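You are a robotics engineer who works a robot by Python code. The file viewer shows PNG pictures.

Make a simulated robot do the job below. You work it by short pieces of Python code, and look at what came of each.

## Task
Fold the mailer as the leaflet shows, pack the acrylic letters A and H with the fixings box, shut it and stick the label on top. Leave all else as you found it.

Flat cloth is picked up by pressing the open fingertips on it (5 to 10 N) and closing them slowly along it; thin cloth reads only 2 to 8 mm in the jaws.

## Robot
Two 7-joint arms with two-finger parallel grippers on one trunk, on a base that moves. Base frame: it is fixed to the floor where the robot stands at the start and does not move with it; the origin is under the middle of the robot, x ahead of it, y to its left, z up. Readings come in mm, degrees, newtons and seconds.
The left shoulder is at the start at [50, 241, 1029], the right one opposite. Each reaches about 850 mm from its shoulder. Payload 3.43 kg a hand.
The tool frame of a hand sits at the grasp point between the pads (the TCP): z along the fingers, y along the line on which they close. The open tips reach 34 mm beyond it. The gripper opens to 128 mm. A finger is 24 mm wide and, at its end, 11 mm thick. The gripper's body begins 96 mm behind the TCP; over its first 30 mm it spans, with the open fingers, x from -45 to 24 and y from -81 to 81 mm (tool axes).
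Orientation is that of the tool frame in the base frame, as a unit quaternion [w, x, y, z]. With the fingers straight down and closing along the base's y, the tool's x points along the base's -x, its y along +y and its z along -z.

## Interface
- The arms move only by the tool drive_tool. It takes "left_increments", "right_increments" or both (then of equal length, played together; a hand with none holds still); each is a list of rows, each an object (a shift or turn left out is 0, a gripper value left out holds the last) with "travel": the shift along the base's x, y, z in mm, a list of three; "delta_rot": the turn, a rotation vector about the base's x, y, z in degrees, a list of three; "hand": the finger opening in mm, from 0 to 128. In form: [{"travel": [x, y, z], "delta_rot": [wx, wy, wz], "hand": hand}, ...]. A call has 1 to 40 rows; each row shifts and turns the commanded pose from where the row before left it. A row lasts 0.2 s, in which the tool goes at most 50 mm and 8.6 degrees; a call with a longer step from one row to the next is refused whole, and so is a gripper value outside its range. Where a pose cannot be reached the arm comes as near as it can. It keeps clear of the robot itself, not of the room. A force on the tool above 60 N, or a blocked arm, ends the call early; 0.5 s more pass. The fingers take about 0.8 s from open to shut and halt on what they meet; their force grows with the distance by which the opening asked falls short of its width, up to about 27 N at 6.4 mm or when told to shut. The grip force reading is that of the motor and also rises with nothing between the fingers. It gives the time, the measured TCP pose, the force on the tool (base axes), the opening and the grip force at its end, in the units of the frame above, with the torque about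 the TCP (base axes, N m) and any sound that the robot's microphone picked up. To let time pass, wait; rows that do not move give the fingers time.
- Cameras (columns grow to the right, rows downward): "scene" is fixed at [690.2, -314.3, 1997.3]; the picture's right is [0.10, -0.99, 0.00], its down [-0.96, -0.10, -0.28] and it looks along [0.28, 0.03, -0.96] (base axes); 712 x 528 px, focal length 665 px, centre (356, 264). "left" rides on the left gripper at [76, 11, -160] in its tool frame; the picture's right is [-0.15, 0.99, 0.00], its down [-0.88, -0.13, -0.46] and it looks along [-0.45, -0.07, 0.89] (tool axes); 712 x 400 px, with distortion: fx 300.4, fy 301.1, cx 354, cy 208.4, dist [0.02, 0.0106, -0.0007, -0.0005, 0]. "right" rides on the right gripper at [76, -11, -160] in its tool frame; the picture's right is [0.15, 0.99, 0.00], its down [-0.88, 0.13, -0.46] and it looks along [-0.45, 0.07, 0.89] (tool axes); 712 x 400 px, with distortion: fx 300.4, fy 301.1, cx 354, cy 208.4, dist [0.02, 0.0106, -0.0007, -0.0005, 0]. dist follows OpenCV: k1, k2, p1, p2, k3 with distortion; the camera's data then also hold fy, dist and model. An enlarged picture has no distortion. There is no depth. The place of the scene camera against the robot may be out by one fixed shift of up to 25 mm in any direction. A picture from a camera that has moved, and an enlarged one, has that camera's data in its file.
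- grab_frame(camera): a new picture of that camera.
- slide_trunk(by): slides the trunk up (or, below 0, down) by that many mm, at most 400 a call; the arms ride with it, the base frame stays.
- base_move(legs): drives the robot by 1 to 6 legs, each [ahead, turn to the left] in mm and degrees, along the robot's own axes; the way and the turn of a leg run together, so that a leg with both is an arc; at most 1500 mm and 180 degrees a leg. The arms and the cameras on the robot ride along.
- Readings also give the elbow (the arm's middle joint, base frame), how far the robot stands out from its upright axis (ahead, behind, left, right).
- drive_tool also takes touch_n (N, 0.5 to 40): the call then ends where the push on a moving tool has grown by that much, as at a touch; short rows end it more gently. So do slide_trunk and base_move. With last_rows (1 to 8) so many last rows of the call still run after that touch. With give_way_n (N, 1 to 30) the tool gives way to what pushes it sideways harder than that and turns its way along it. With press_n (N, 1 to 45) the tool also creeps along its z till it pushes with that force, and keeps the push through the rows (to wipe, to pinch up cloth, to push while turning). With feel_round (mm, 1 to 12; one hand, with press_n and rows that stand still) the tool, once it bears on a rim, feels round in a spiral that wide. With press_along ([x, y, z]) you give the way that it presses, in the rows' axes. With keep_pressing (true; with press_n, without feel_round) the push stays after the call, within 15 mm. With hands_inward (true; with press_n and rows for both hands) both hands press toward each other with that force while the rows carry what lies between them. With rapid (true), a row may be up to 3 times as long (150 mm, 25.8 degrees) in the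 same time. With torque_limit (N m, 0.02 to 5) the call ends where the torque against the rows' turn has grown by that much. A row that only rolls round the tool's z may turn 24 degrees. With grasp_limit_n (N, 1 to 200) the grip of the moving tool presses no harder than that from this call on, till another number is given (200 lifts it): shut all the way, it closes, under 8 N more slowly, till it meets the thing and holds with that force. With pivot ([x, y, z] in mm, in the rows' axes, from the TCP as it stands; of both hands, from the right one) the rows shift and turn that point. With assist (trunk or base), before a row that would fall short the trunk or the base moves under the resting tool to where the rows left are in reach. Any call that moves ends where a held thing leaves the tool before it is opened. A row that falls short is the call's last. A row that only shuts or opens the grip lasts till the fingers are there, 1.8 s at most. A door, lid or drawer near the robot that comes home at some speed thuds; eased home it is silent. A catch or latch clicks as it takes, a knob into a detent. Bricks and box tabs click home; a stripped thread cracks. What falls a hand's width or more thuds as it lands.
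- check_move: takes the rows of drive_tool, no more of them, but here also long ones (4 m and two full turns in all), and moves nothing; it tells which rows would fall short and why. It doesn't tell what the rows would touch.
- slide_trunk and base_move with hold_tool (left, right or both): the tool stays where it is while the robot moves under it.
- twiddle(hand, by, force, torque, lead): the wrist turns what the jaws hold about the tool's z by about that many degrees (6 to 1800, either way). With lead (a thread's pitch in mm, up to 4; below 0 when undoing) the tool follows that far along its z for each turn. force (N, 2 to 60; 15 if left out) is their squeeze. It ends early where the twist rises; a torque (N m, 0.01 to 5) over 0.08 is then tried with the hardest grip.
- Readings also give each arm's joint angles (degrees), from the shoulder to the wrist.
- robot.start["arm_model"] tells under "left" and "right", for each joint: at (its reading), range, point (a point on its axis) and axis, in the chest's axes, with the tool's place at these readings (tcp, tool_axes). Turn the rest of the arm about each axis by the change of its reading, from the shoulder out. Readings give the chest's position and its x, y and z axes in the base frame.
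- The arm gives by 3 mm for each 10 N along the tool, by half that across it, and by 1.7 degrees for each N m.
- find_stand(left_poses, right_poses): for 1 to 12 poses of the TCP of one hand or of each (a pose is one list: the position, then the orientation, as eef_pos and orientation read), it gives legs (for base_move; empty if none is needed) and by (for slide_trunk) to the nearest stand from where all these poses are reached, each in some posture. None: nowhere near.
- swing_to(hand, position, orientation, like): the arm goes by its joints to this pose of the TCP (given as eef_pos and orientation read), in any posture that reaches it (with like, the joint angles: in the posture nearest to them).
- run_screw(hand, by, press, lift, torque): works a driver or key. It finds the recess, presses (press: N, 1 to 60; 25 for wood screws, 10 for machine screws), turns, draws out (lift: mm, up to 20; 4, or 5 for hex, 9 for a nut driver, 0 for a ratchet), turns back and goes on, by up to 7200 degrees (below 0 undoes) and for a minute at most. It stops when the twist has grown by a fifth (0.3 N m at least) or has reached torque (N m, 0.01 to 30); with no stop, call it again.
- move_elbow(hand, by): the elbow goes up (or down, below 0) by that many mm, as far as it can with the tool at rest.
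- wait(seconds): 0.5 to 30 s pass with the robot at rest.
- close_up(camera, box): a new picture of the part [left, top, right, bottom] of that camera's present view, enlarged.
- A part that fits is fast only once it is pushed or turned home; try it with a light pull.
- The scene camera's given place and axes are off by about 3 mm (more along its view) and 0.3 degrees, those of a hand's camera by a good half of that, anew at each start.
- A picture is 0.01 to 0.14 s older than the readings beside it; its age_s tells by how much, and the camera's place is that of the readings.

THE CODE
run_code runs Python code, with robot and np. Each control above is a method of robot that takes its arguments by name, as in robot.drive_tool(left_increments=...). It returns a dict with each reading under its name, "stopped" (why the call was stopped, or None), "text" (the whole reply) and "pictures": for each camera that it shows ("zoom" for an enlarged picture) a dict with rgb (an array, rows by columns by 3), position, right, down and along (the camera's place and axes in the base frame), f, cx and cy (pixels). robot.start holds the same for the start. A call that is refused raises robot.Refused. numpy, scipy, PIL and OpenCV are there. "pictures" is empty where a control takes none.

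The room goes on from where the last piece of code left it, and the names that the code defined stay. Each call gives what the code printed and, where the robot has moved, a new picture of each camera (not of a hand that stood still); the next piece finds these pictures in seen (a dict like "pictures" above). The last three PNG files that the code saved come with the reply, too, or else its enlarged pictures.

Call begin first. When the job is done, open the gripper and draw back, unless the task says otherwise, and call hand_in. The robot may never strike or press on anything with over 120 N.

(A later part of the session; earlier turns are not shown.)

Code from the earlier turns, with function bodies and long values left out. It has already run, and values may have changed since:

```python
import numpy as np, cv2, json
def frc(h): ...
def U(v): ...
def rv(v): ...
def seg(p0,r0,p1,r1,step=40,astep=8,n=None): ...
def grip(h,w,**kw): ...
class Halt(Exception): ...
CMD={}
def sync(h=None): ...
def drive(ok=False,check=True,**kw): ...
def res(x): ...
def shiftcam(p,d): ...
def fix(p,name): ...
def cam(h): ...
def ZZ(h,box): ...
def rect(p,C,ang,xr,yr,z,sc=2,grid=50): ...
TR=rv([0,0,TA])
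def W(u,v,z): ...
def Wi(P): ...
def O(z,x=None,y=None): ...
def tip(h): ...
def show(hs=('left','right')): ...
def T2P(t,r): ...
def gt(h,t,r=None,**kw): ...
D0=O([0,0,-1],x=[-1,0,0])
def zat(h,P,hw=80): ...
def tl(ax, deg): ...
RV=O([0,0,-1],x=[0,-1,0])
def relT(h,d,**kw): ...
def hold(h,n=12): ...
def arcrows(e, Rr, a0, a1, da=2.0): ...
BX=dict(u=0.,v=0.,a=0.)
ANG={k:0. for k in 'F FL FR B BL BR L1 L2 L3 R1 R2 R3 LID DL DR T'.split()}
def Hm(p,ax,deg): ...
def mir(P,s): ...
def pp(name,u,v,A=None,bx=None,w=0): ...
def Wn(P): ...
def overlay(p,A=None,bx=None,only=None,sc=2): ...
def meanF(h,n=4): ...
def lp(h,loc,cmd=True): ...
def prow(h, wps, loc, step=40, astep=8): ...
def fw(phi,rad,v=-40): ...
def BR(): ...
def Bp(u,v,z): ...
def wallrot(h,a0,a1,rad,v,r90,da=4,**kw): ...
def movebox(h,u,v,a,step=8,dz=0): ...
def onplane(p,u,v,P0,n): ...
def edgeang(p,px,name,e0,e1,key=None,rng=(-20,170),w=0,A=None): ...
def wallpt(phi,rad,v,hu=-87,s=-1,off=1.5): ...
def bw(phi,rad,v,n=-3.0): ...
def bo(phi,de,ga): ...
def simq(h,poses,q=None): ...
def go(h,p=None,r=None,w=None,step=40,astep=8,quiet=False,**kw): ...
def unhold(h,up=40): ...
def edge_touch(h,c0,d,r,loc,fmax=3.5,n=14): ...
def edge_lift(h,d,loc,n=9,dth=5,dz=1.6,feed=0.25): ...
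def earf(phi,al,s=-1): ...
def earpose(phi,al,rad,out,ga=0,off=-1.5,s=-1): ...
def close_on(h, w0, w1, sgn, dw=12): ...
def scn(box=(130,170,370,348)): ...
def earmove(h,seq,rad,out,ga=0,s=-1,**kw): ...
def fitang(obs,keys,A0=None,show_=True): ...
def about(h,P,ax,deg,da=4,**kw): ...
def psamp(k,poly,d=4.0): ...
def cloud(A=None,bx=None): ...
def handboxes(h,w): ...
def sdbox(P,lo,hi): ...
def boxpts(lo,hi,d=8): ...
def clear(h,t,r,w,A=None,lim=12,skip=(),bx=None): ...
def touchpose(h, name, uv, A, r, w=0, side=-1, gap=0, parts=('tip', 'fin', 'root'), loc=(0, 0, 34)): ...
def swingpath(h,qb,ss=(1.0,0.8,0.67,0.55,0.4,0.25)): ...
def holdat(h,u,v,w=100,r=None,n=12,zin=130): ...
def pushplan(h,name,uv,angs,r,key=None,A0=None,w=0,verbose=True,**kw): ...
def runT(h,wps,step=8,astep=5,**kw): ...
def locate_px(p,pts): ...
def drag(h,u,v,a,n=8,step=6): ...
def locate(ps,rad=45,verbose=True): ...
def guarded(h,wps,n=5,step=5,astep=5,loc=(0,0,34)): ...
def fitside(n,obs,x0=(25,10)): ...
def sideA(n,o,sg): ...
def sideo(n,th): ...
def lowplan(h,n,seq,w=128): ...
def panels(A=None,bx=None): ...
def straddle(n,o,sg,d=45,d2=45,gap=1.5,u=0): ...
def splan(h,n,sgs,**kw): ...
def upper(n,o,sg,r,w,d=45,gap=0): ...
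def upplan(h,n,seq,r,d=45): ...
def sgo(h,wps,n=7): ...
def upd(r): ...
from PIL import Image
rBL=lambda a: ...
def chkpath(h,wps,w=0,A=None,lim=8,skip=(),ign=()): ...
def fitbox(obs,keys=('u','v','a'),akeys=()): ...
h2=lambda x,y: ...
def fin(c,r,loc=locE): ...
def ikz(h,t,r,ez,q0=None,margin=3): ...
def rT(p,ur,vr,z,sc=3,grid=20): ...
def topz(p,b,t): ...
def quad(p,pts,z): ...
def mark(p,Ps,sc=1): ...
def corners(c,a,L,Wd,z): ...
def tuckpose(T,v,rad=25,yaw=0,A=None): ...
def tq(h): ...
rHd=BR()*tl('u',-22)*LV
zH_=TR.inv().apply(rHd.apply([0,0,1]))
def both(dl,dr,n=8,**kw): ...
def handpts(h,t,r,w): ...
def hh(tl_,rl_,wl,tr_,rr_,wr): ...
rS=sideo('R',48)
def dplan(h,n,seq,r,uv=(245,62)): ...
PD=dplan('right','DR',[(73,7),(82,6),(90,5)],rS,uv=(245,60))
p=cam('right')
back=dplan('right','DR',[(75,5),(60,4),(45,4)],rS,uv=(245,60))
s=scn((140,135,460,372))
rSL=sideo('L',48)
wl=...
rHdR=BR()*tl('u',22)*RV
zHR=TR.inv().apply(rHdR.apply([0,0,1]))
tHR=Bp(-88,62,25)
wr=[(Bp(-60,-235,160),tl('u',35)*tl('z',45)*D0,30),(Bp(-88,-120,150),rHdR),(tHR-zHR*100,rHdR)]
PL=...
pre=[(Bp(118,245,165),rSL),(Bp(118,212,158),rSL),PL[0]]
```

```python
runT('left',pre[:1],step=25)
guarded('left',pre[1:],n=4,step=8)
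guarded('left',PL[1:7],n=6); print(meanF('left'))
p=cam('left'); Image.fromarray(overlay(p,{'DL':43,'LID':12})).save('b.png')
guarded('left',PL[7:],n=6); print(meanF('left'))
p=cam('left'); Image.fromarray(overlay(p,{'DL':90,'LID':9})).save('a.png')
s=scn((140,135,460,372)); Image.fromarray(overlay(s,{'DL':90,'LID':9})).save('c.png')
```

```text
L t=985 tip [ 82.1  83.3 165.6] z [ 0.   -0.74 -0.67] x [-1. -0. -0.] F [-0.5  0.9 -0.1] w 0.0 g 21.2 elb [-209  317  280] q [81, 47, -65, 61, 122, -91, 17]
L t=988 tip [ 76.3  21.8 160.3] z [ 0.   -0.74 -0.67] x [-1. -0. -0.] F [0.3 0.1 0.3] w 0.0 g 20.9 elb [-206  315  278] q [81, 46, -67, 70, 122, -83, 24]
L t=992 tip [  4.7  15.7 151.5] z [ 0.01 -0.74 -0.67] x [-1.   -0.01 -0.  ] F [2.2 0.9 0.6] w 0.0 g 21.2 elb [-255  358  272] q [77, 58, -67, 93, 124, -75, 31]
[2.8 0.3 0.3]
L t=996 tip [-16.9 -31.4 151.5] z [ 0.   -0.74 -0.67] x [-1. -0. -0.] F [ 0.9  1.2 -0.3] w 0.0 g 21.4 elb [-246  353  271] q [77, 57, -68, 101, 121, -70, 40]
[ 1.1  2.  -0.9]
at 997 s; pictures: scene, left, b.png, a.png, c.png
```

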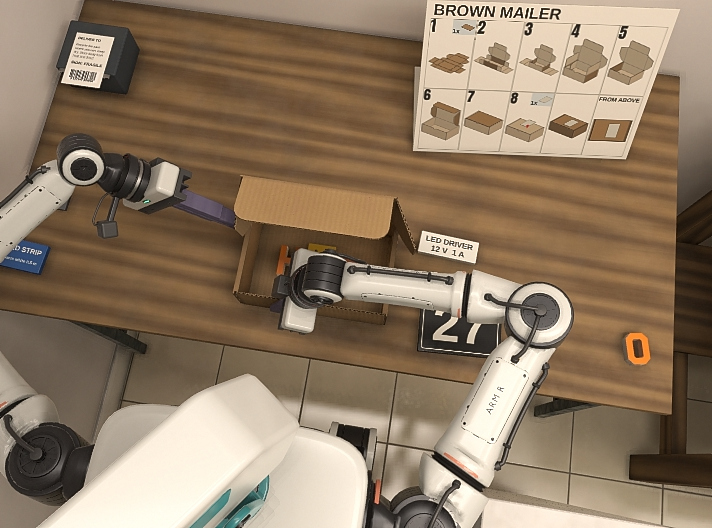

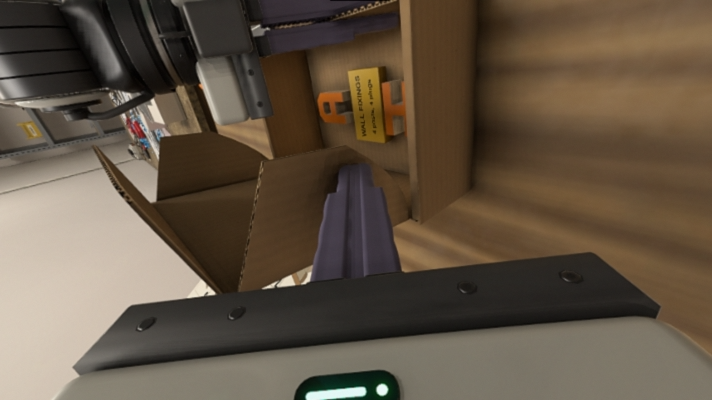

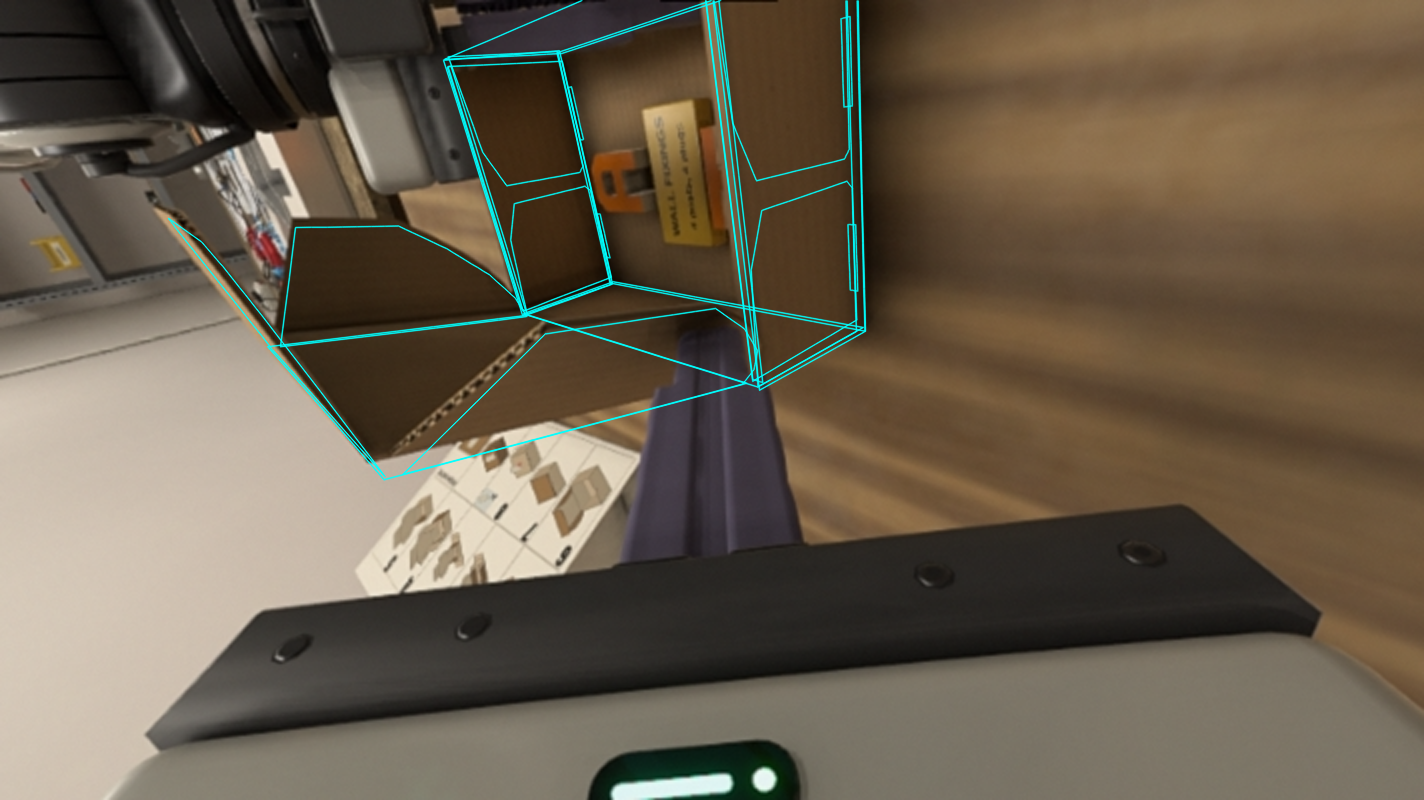

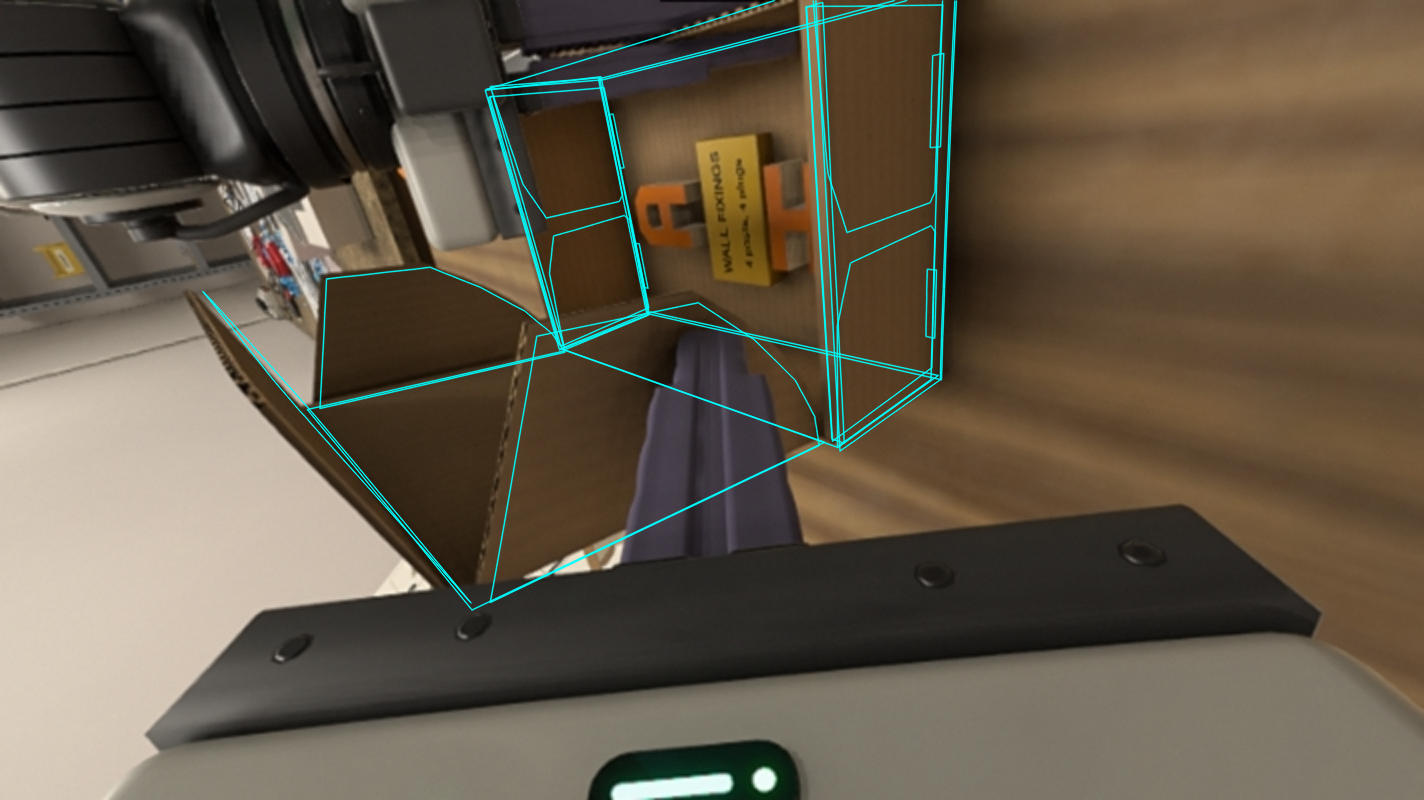

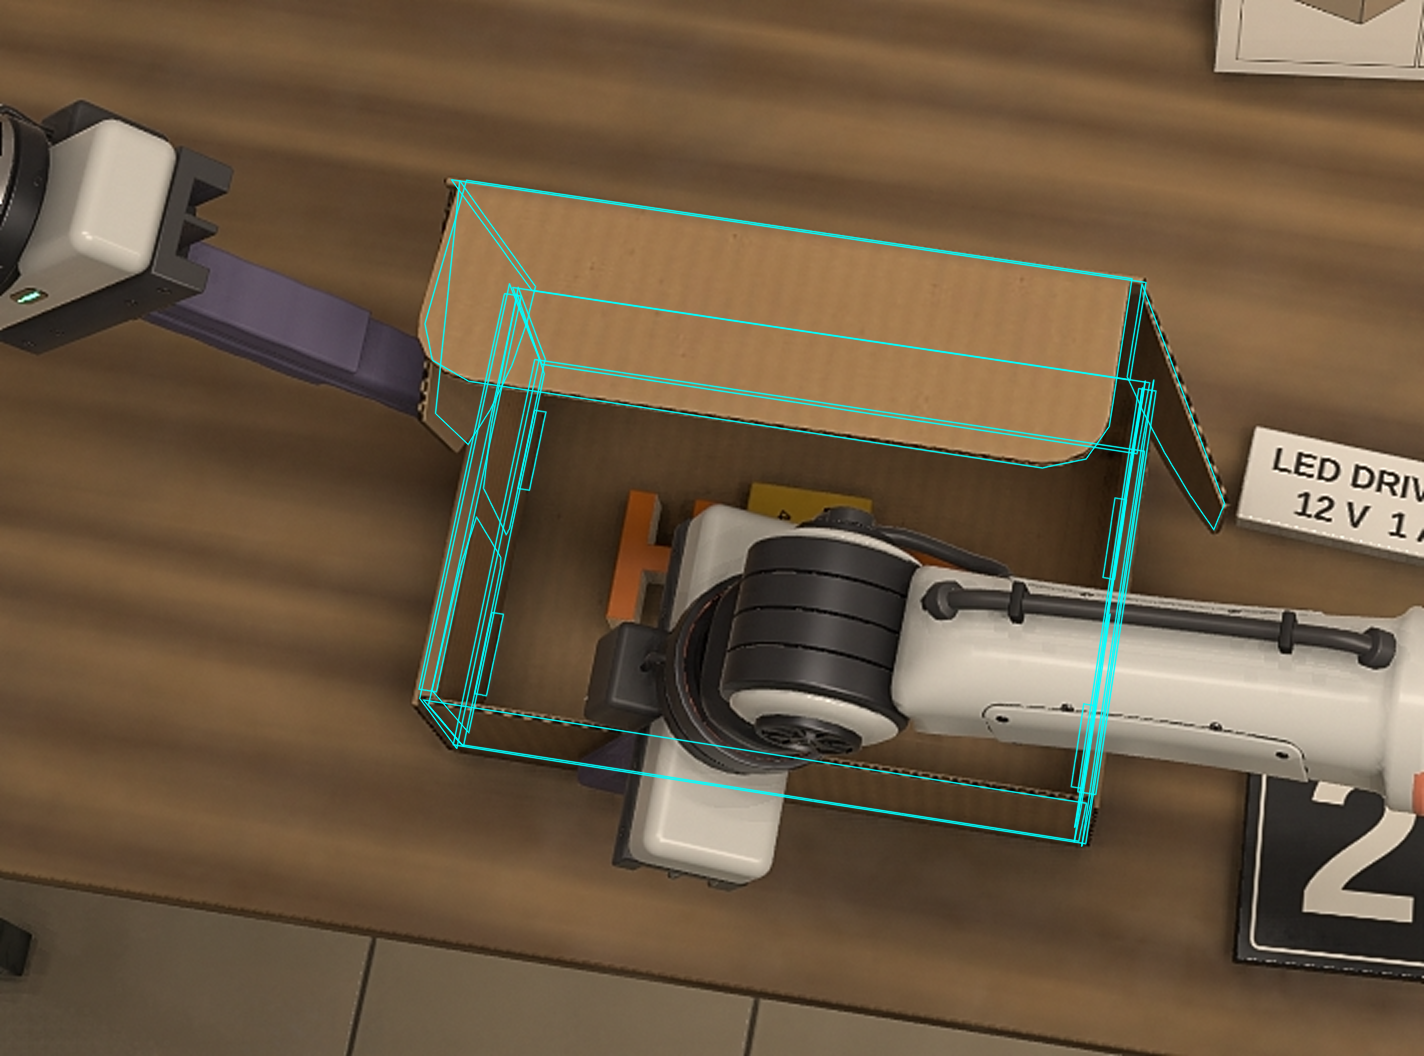

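```python
back=dplan('left','DL',[(75,6),(60,5),(45,5)],rSL,uv=(248,60))
runT('left',back,step=6); runT('left',[(Bp(25,200,200),rSL)],step=15)
ANG.update(DL=58,LID=5)
relT('right',[0,0,1.5],quiet=True); grip('right',24); sync('right')
wr=[(Bp(-88,62,25)-zHR*95,rHdR),(Bp(-100,-120,145),rHdR,0),(Bp(-70,-235,175),tl('u',35)*tl('z',45)*D0),(Bp(25,-200,200),rS)]
chkpath('right',wr,w=24)
runT('right',wr[:1],step=15); runT('right',wr[1:],step=30,astep=8)
s=scn((190,150,450,343)); Image.fromarray(overlay(s)).save('c.png')
pl=cam('left'); pr=cam('right'); Image.fromarray(overlay(pl)).save('a.png'); Image.fromarray(overlay(pr)).save('b.png')
```

```text
75 6 [ 26.6 149.4 153.4] []
60 5 [ 37.  163.7 155.2] []
45 5 [ 50.  175.1 156.2] []
L t=999 tip [ 13.1  13.3 155.6] z [ 0.   -0.74 -0.67] x [-1. -0. -0.] F [-0.4 -0.1 -0.3] w 0.0 g 21.3 elb [-245  351  272] q [77, 56, -66, 90, 123, -77, 32]
L t=1000 tip [-12.8  37.7 199.3] z [ 0.01 -0.74 -0.67] x [-1.   -0.01 -0.  ] F [-0.1 -0.1 -0.5] w 0.0 g 21.5 elb [-270  369  286] q [78, 61, -62, 94, 126, -81, 34]
R t=1002 tip [-123.8  -98.6   25.1] z [-0.01  0.38 -0.93] x [ 0.   -0.93 -0.38] F [ 0.2 -0.7  0.2] w 23.9 g 0.1 elb [-147 -496  333] q [95, 26, -102, 115, 90, -57, -1]
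[-123. -135.  113.] [103  34 -94 119 104 -66  -6] err 0.0 elb [-172. -533.  373.] {'T/body': 3.7}
[-136. -282.  145.] [106  62 -91 127 114 -76 -26] err 0.0 elb [-280. -644.  357.] {'T/body': 5.4}
[-106. -397.  175.] [106  81 -92 110 127 -84 -13] err 0.0 elb [-369. -681.  330.] {}
[ -11. -362.  200.] [104  66 -96  88 140 -79  20] err 0.0 elb [-295. -654.  343.] {}
elbow v range -681.0 -503.0
R t=1004 tip [-122.9 -133.9  113. ] z [ 0.    0.37 -0.93] x [-0.   -0.93 -0.37] F [-0.3 -0.3  0.5] w 23.9 g 0.0 elb [-171 -534  371] q [104, 33, -93, 119, 104, -67, -5]
R t=1008 tip [  -8.6 -361.7  201.4] z [-0.    0.74 -0.67] x [-1.    0.    0.01] F [-0.2 -0.4 -1. ] w 0.0 g 21.6 elb [-288 -650  338] q [101, 66, -92, 87, 138, -80, 22]
at 1008 s; pictures: scene, right, left, c.png, a.png, b.png
```

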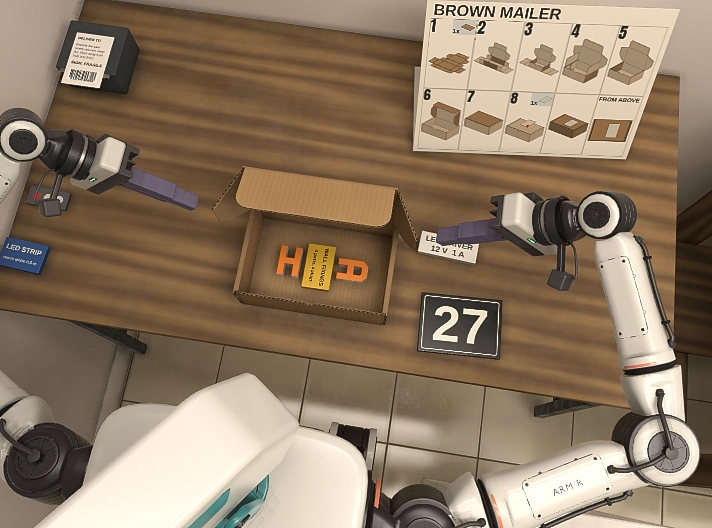

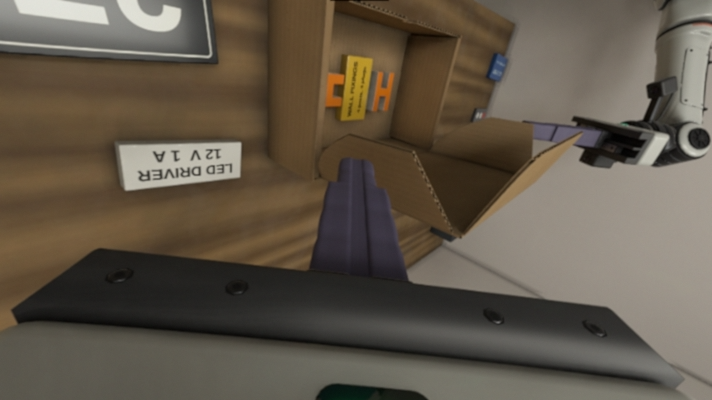

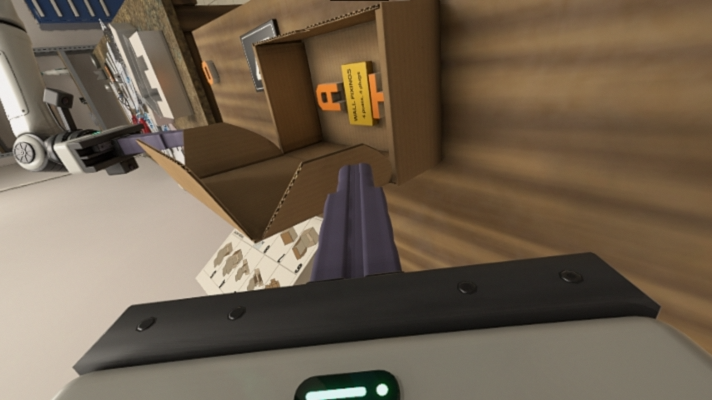

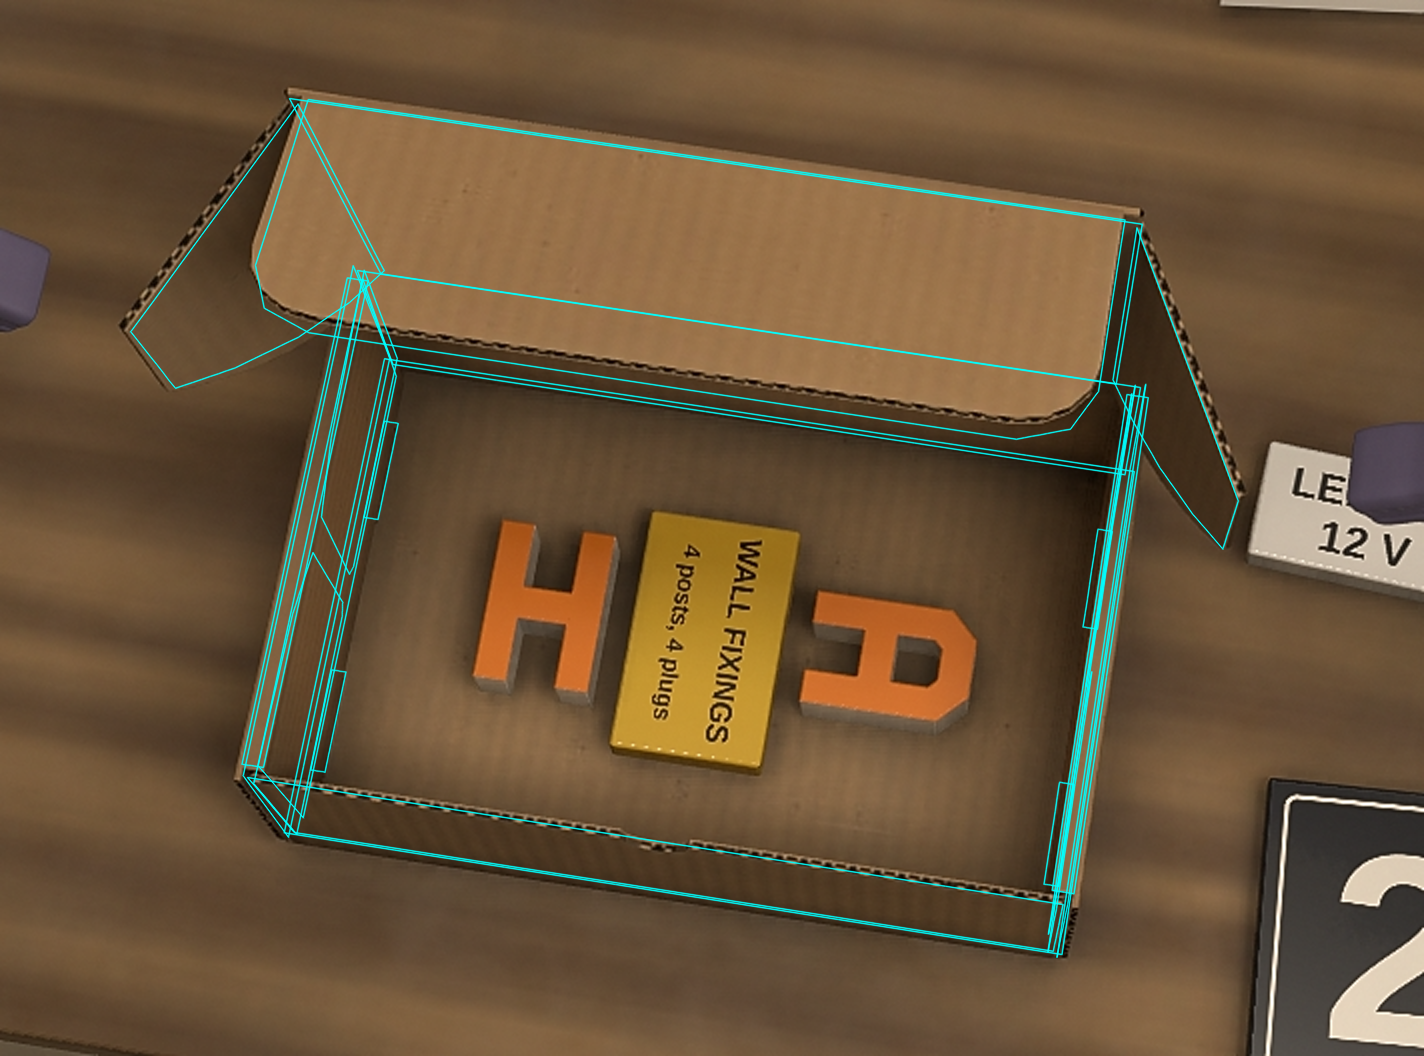

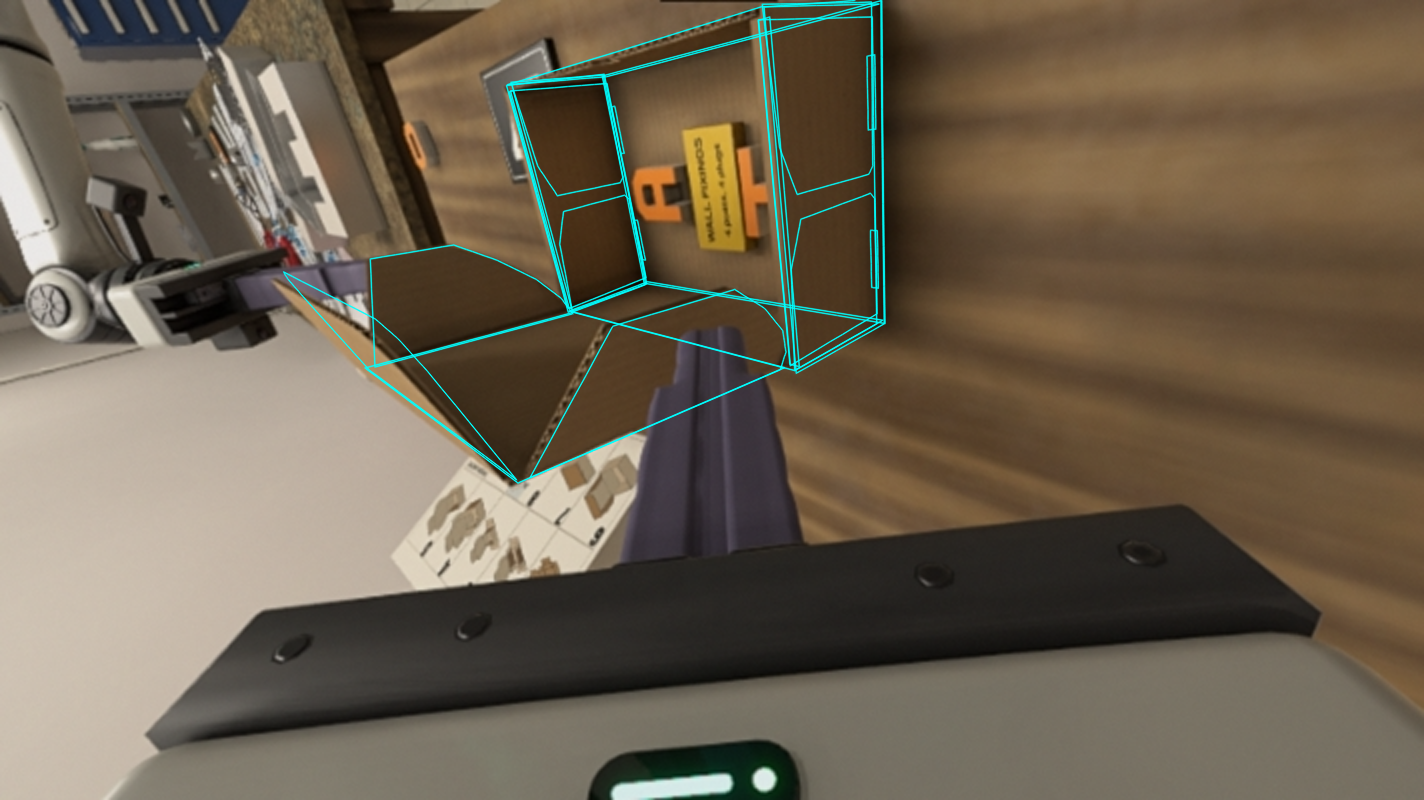

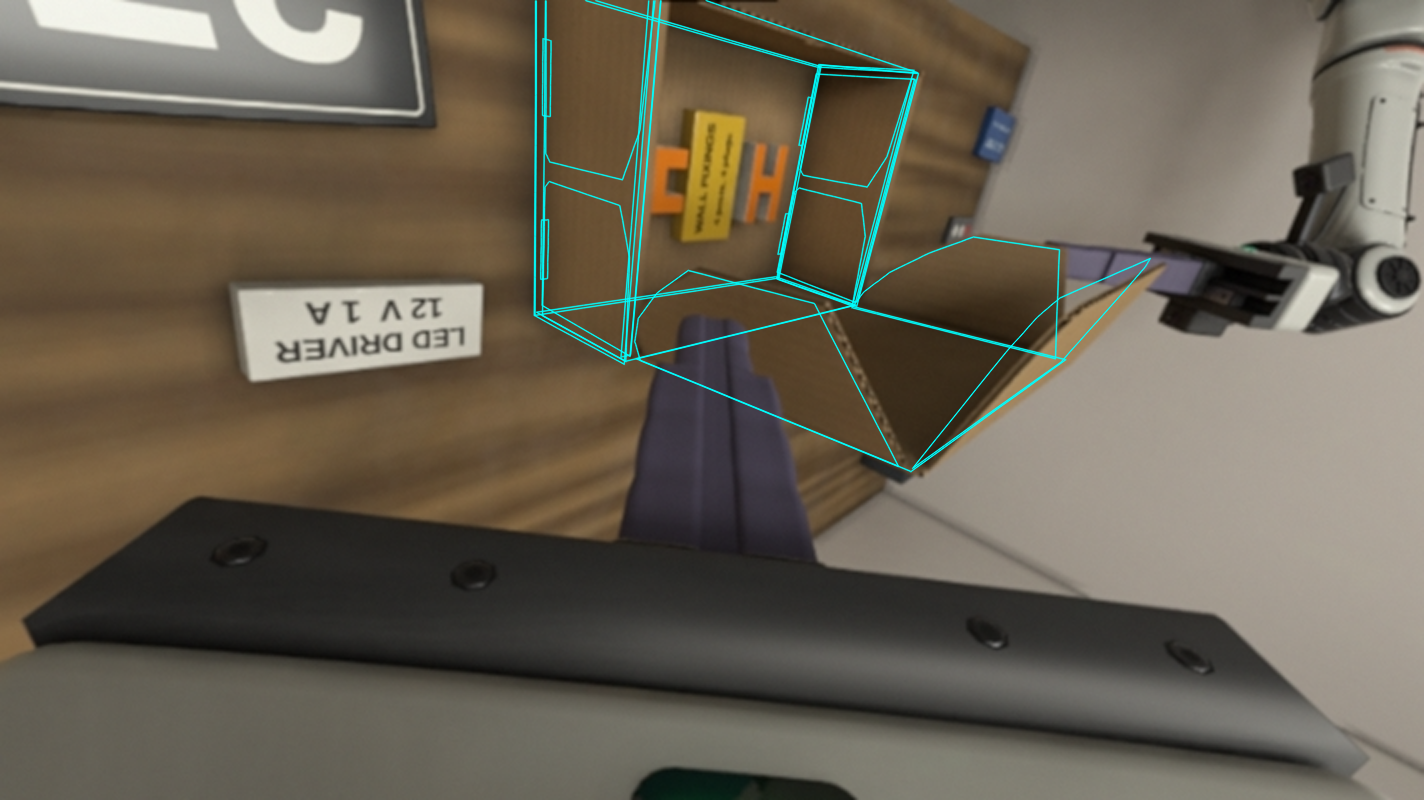

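```python
ANG.update(LID=4.2); BX.update(u=-35.5,v=-161.4)
def two(seq,uv=(303,50),gap=-2.0,ver=True):
    L=[];Rr=[]
    for a,lid in seq:
        A={'DL':a,'DR':a,'LID':lid}
        tl_=touchpose('left','DL',(uv[0],123+uv[1]),A,rSL,0,gap=gap); tr_=touchpose('right','DR',(uv[0],-123-uv[1]),A,rS,0,gap=gap)
        c=[x for x in clear('left',tl_,rSL,0,A,lim=6) if not x.startswith(('DL/tip','DL/fin'))]
        if ver: print(a,lid,tl_-[BX['u'],BX['v'],0],tr_-[BX['u'],BX['v'],0],c)
        L.append((tl_,rSL)); Rr.append((tr_,rS))
    return L,Rr
def run2(L,Rr,step=5,**kw):
    rl_=[];rr_=[]; sl=CMD['left']; sr=CMD['right']
    for (t1,r1),(t2,r2) in zip(L,Rr):
        p1,p2=T2P(t1,r1),T2P(t2,r2); n=max(len(seg(*sl,p1,r1,step,5)),len(seg(*sr,p2,r2,step,5)))
        rl_+=seg(*sl,p1,r1,n=n); rr_+=seg(*sr,p2,r2,n=n); sl=(p1,r1); sr=(p2,r2)
    for i in range(0,len(rl_),40):
        res=drive(left_increments=rl_[i:i+40],right_increments=rr_[i:i+40],**kw)
        if res['stopped']: show(); raise Halt('guard')
    show()
def meanF2():
    drive(left_increments=[{}]*4,right_increments=[{}]*4,check=False); return TR.inv().apply(frc('left')),TR.inv().apply(frc('right'))
La,Ra=two([(48,4),(60,4),(72,4),(84,4),(94,4)])
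Lb,Rb=two([(94,l) for l in (10,16,22,28,34,40,46,52,58)])
chkpath('left',La+Lb[1::3]+Lb[-1:],ign=('DL','LID','T/'),skip=('DL','LID','T','DR'))
run2(La,Ra,touch_n=8); print(meanF2())
s=scn((190,150,450,343)); Image.fromarray(overlay(s,{'DL':94,'DR':94})).save('c.png')
```

```text
48 4 [ 50.4 164.2 211.9] [  50.7 -164.8  211.9] []
60 4 [ 42.4 156.8 211.4] [  41.8 -156.2  211.4] []
72 4 [ 35.5 145.9 211. ] [  35.7 -147.1  211. ] []
84 4 [ 31.6 135.  210.8] [  31.4 -134.8  210.8] []
94 4 [ 30.3 125.8 210.7] [  30.1 -126.   210.7] []
94 10 [ 17.5 126.7 203.9] [  17.3 -127.   203.9] []
94 16 [  5.6 126.7 195.9] [   5.4 -126.6  195.9] []
94 22 [ -5.4 126.8 186.6] [  -5.6 -126.9  186.6] []
94 28 [-15.5 127.2 176.3] [ -15.6 -126.4  176.3] []
94 34 [-24.3 126.6 164.9] [ -24.5 -127.1  164.9] []
94 40 [-32.  127.1 152.7] [ -32.1 -126.5  152.7] []
94 46 [-38.3 126.7 139.8] [ -38.4 -126.   139.8] []
94 52 [-43.2 126.6 126.3] [ -43.4 -127.   126.2] []
94 58 [-46.7 126.9 112.3] [ -46.9 -126.7  112.3] []
[ 15.   3. 212.] [ 83  53 -64  88 124 -81  37] err 0.0 elb [-232.  342.  292.] {}
[  7.  -5. 211.] [ 82  54 -64  91 124 -80  39] err 0.0 elb [-235.  344.  292.] {}
[  0. -15. 211.] [ 82  54 -64  93 123 -78  41] err 0.0 elb [-235.  344.  291.] {}
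[ -4. -26. 211.] [ 82  53 -64  95 122 -77  42] err 0.0 elb [-232.  342.  291.] {}
[ -5. -36. 211.] [ 83  52 -65  96 122 -76  44] err 0.0 elb [-229.  339.  291.] {}
[-30. -35. 196.] [ 80  56 -65 103 122 -73  45] err 0.0 elb [-247.  353.  286.] {}
[-60. -35. 165.] [ 76  62 -66 111 121 -68  45] err 0.0 elb [-271.  368.  277.] {}
[-79. -35. 126.] [ 71  65 -68 116 118 -62  43] err 0.0 elb [-289.  377.  268.] {}
[-82. -35. 112.] [ 69  65 -68 116 117 -61  42] err 0.0 elb [-293.  379.  264.] {}
elbow v range 339.0 379.0
L t=1012 tip [ -6.4 -34.4 210.8] z [ 0.01 -0.74 -0.67] x [-1. -0. -0.] F [ 0.8  4.2 -0.4] w 0.0 g 21.1 elb [-229  339  285] q [82, 52, -63, 96, 122, -77, 45]
R t=1012 tip [  -2.7 -289.7  211.2] z [ 0.    0.74 -0.68] x [-1.  0.  0.] F [ 0.7 -3.3  1.9] w 0.0 g 20.8 elb [-263 -634  343] q [105, 59, -95, 92, 139, -72, 30]
(array([-0.4,  3.6, -1.6]), array([ 0.3, -3.9,  1.2]))
at 1013 s; pictures: scene, right, left, c.png
```

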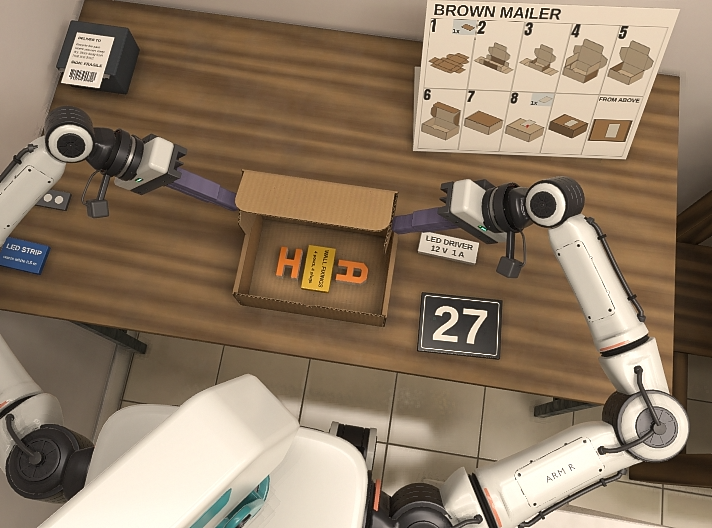

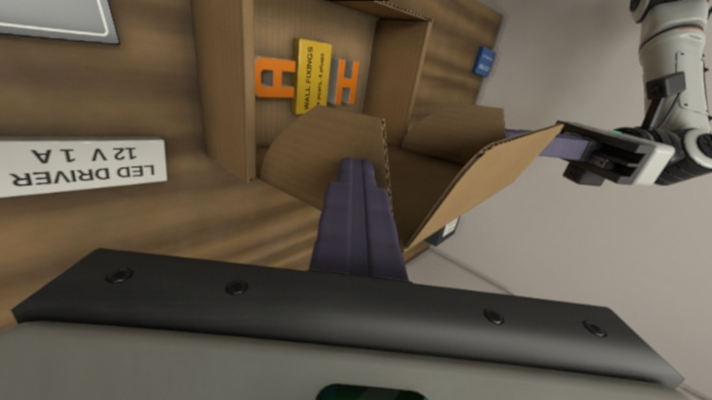

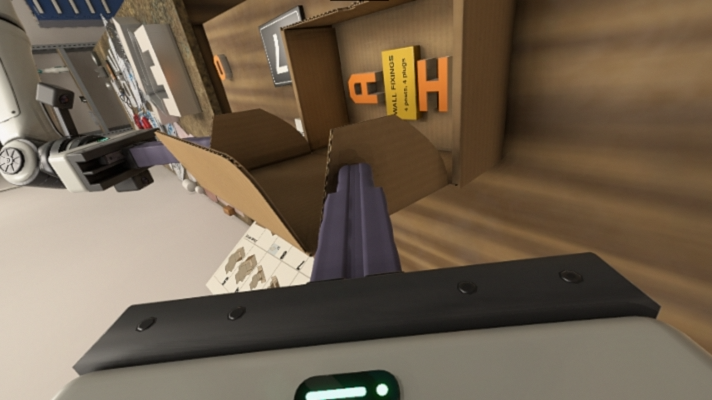

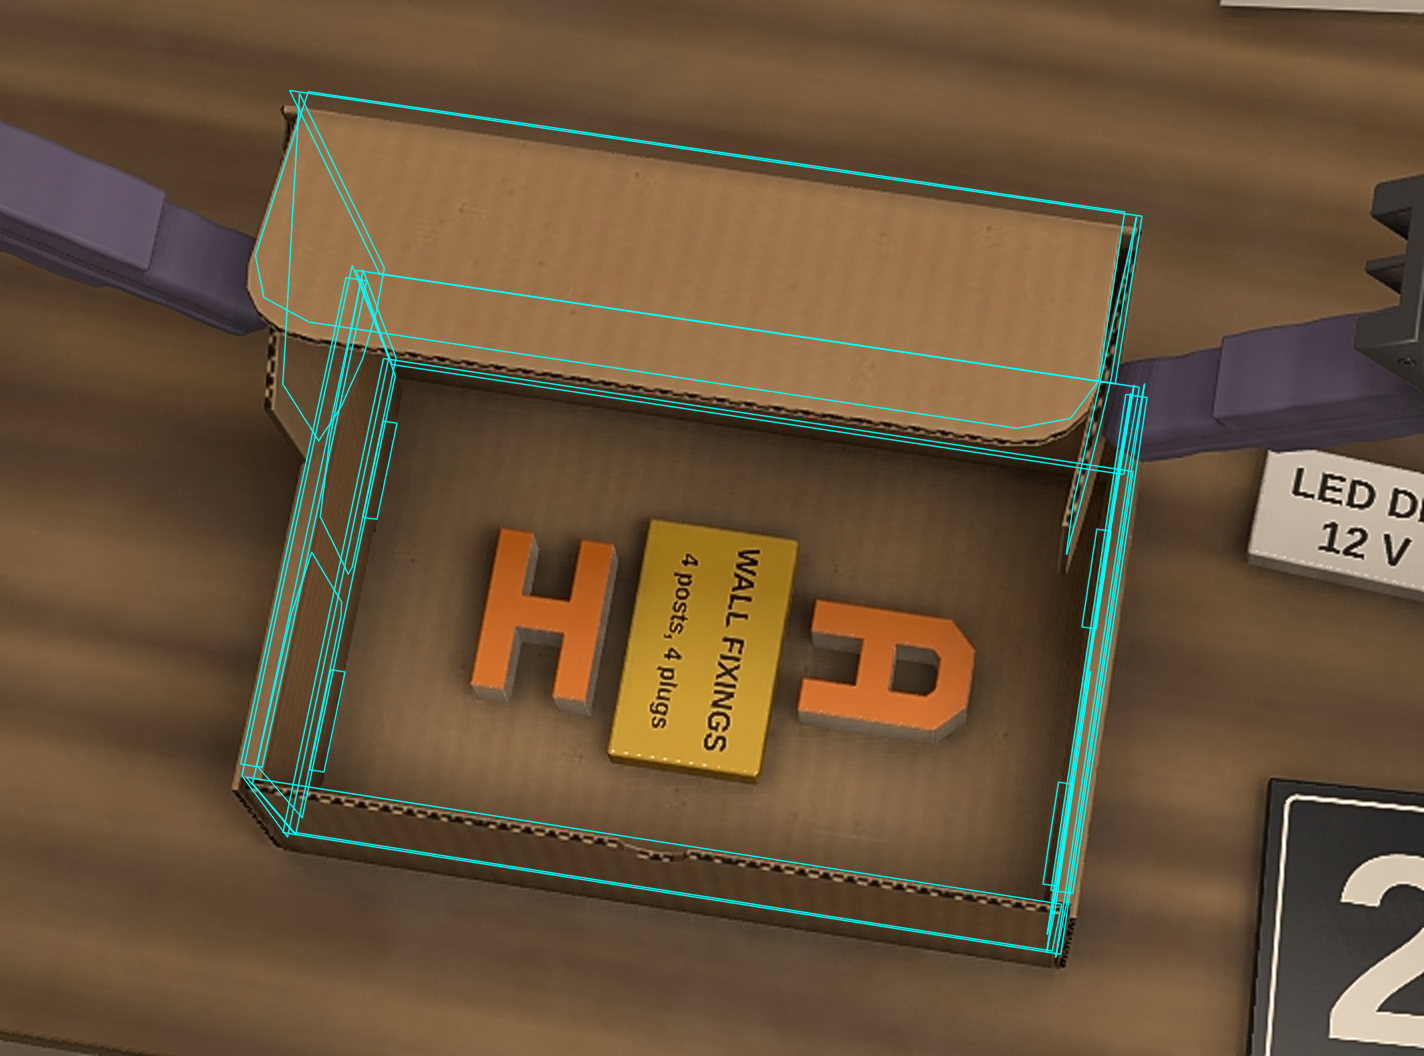

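```python
obs=[(s,h2(236,789),'L1',-88,222),(s,h2(282,846),'base',-88,134),(s,h2(1062,965),'base',-88,-134),(s,h2(1072,916),'R1',-88,-222),(s,h2(286,110),'LID',344,123),(s,h2(1136,231),'LID',344,-123),(s,h2(271,408),'DL',310,202),(s,h2(1064,527),'DR',310,-202)]
ANG.update(DL=92,DR=93)
f=fitbox(obs,akeys=('LID','DL','DR'))
BX.update(u=-38.6,v=-161.3)
def arc2(lids,c=None,dv=0):
    # both fingertips ride on a circle about the lid's hinge
    H=pp('LID',175,0,w=-1.5); out=[]
    for h in('left','right'):
        t=Wi(CMD[h][0]+34*CMD[h][1].as_matrix()[:,2]); o=np.array([0,0,7.0]); out.append([(H+rv([0,-l,0]).apply(t+o-H)-o+[0,-dv if h=='left' else dv,0],CMD[h][1]) for l in lids])
    return out
L_,R_=arc2([2,5,10,15,20,25],dv=1.0)
run2(L_,R_,touch_n=8); print(meanF2())
s=scn((190,150,450,343)); Image.fromarray(overlay(s,{'DL':93,'DR':93,'LID':30})).save('c.png')
pl=cam('left'); pr=cam('right'); Image.fromarray(np.vstack([pl['rgb'],pr['rgb']])).save('a.png')
```

```text
{'u': -39.45, 'v': -161.85, 'a': 0.22, 'LID': 5.13, 'DL': 92.21, 'DR': 95.18} [ 2.4 -0.1 -0.4  0.9 -0.8  0.6 -2.6 -1.  -0.9  1.5  1.2  2.3  0.1 -1.2  0.7 -2.9]
L t=1017 tip [-57.2 -35.7 174.9] z [ 0.01 -0.74 -0.67] x [-1.   -0.01 -0.  ] F [1.3 1.4 1.3] w 0.0 g 21.4 elb [-268  362  277] q [75, 61, -62, 110, 120, -69, 46]
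R t=1017 tip [ -55.  -287.3  174.9] z [ 0.    0.74 -0.67] x [-1.  0. -0.] F [-0.2 -0.7  1.8] w 0.0 g 21.0 elb [-302 -656  342] q [103, 68, -97, 106, 136, -65, 30]
(array([1.9, 1.1, 0.9]), array([ 1.2, -1.3,  0.9]))
at 1018 s; pictures: scene, right, left, c.png, a.png
```

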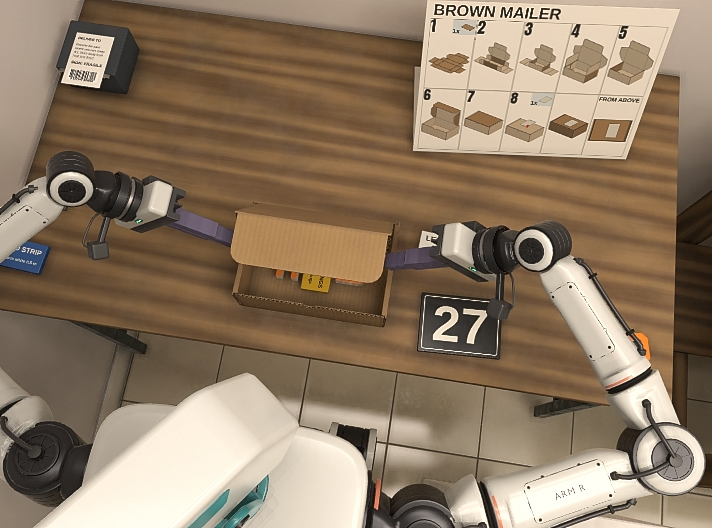

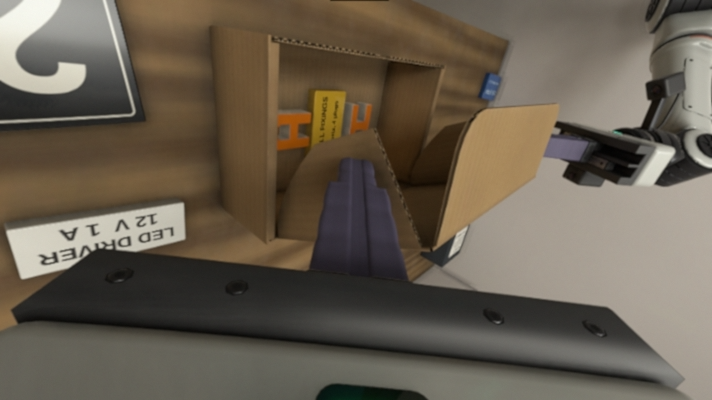

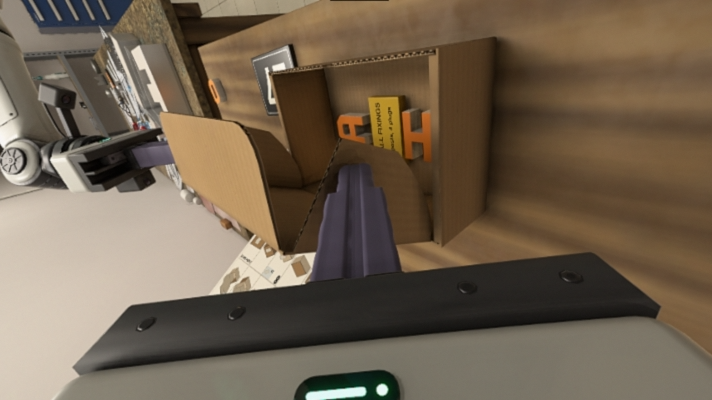

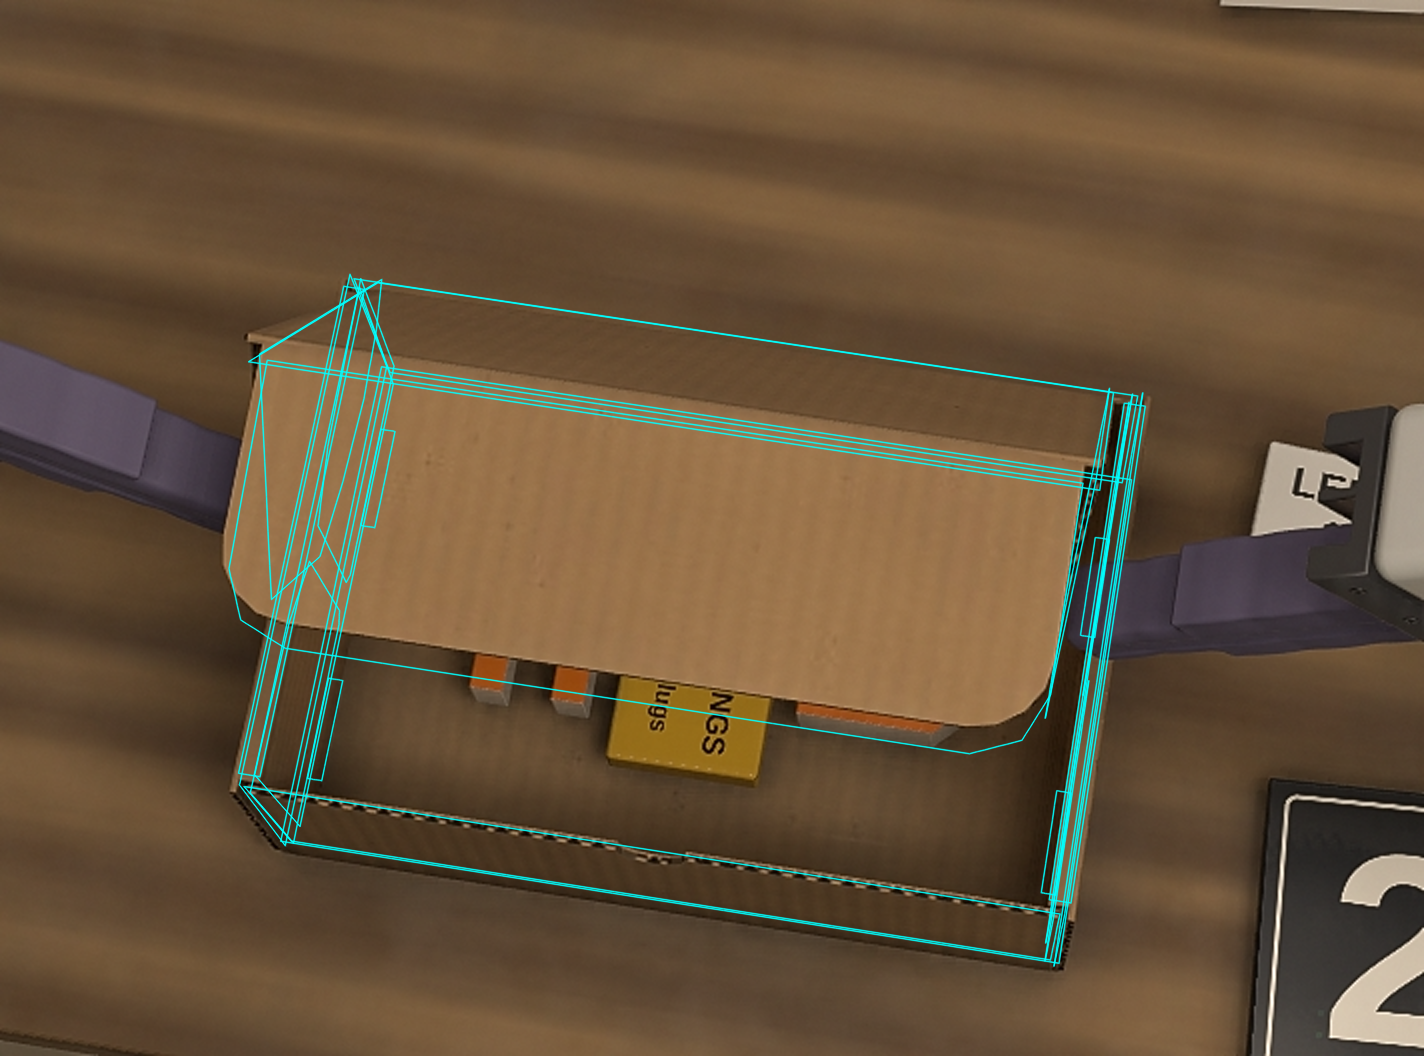

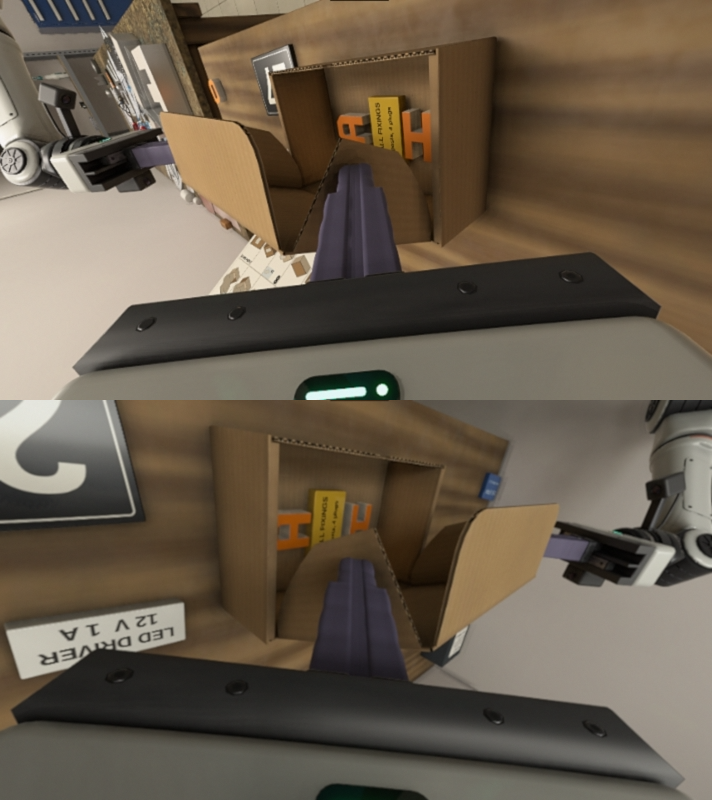

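```python
BX.update(u=-39.5)
L_,R_=arc2([3,8,13,18],dv=0.7)
run2(L_,R_,touch_n=8); print(meanF2())
L_,R_=arc2([4,8,11])
print(L_[-1][0],R_[-1][0])
run2(L_,R_,touch_n=8); print(meanF2())
s=scn((190,170,450,363)); Image.fromarray(overlay(s,{'DL':91,'DR':91,'LID':56})).save('c.png')
pl=cam('left'); pr=cam('right'); Image.fromarray(np.vstack([pl['rgb'],pr['rgb']])).save('a.png')
```

```text
L t=1021 tip [-81.8 -37.6 138.6] z [ 0.   -0.74 -0.67] x [-1. -0. -0.] F [0.8 1.3 0.8] w 0.0 g 21.6 elb [-288  378  265] q [69, 65, -64, 117, 117, -64, 45]
R t=1021 tip [ -80.1 -285.4  137.3] z [ 0.    0.74 -0.67] x [-1.  0. -0.] F [ 1.1 -1.7  0.9] w 0.0 g 21.8 elb [-317 -664  326] q [99, 72, -99, 113, 133, -60, 29]
(array([-0. ,  0.4,  1. ]), array([ 1. , -1.1, -0.2]))
[-89.2 -37.3 112.5] [ -89.3 -285.7  112.3]
L t=1023 tip [-90.4 -35.3 113. ] z [ 0.   -0.74 -0.67] x [-1. -0. -0.] F [-0.8 -0.  -0.2] w 0.0 g 21.2 elb [-299  380  261] q [66, 66, -65, 119, 116, -61, 43]
R t=1023 tip [ -88.8 -285.2  111.7] z [ 0.    0.74 -0.67] x [-1.  0.  0.] F [ 0.  -0.1  0.5] w 0.0 g 21.3 elb [-325 -668  318] q [96, 73, -100, 115, 131, -57, 28]
(array([ 0.1, -0.6,  0. ]), array([0.9, 0.3, 0. ]))
at 1024 s; pictures: scene, right, left, c.png, a.png
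```

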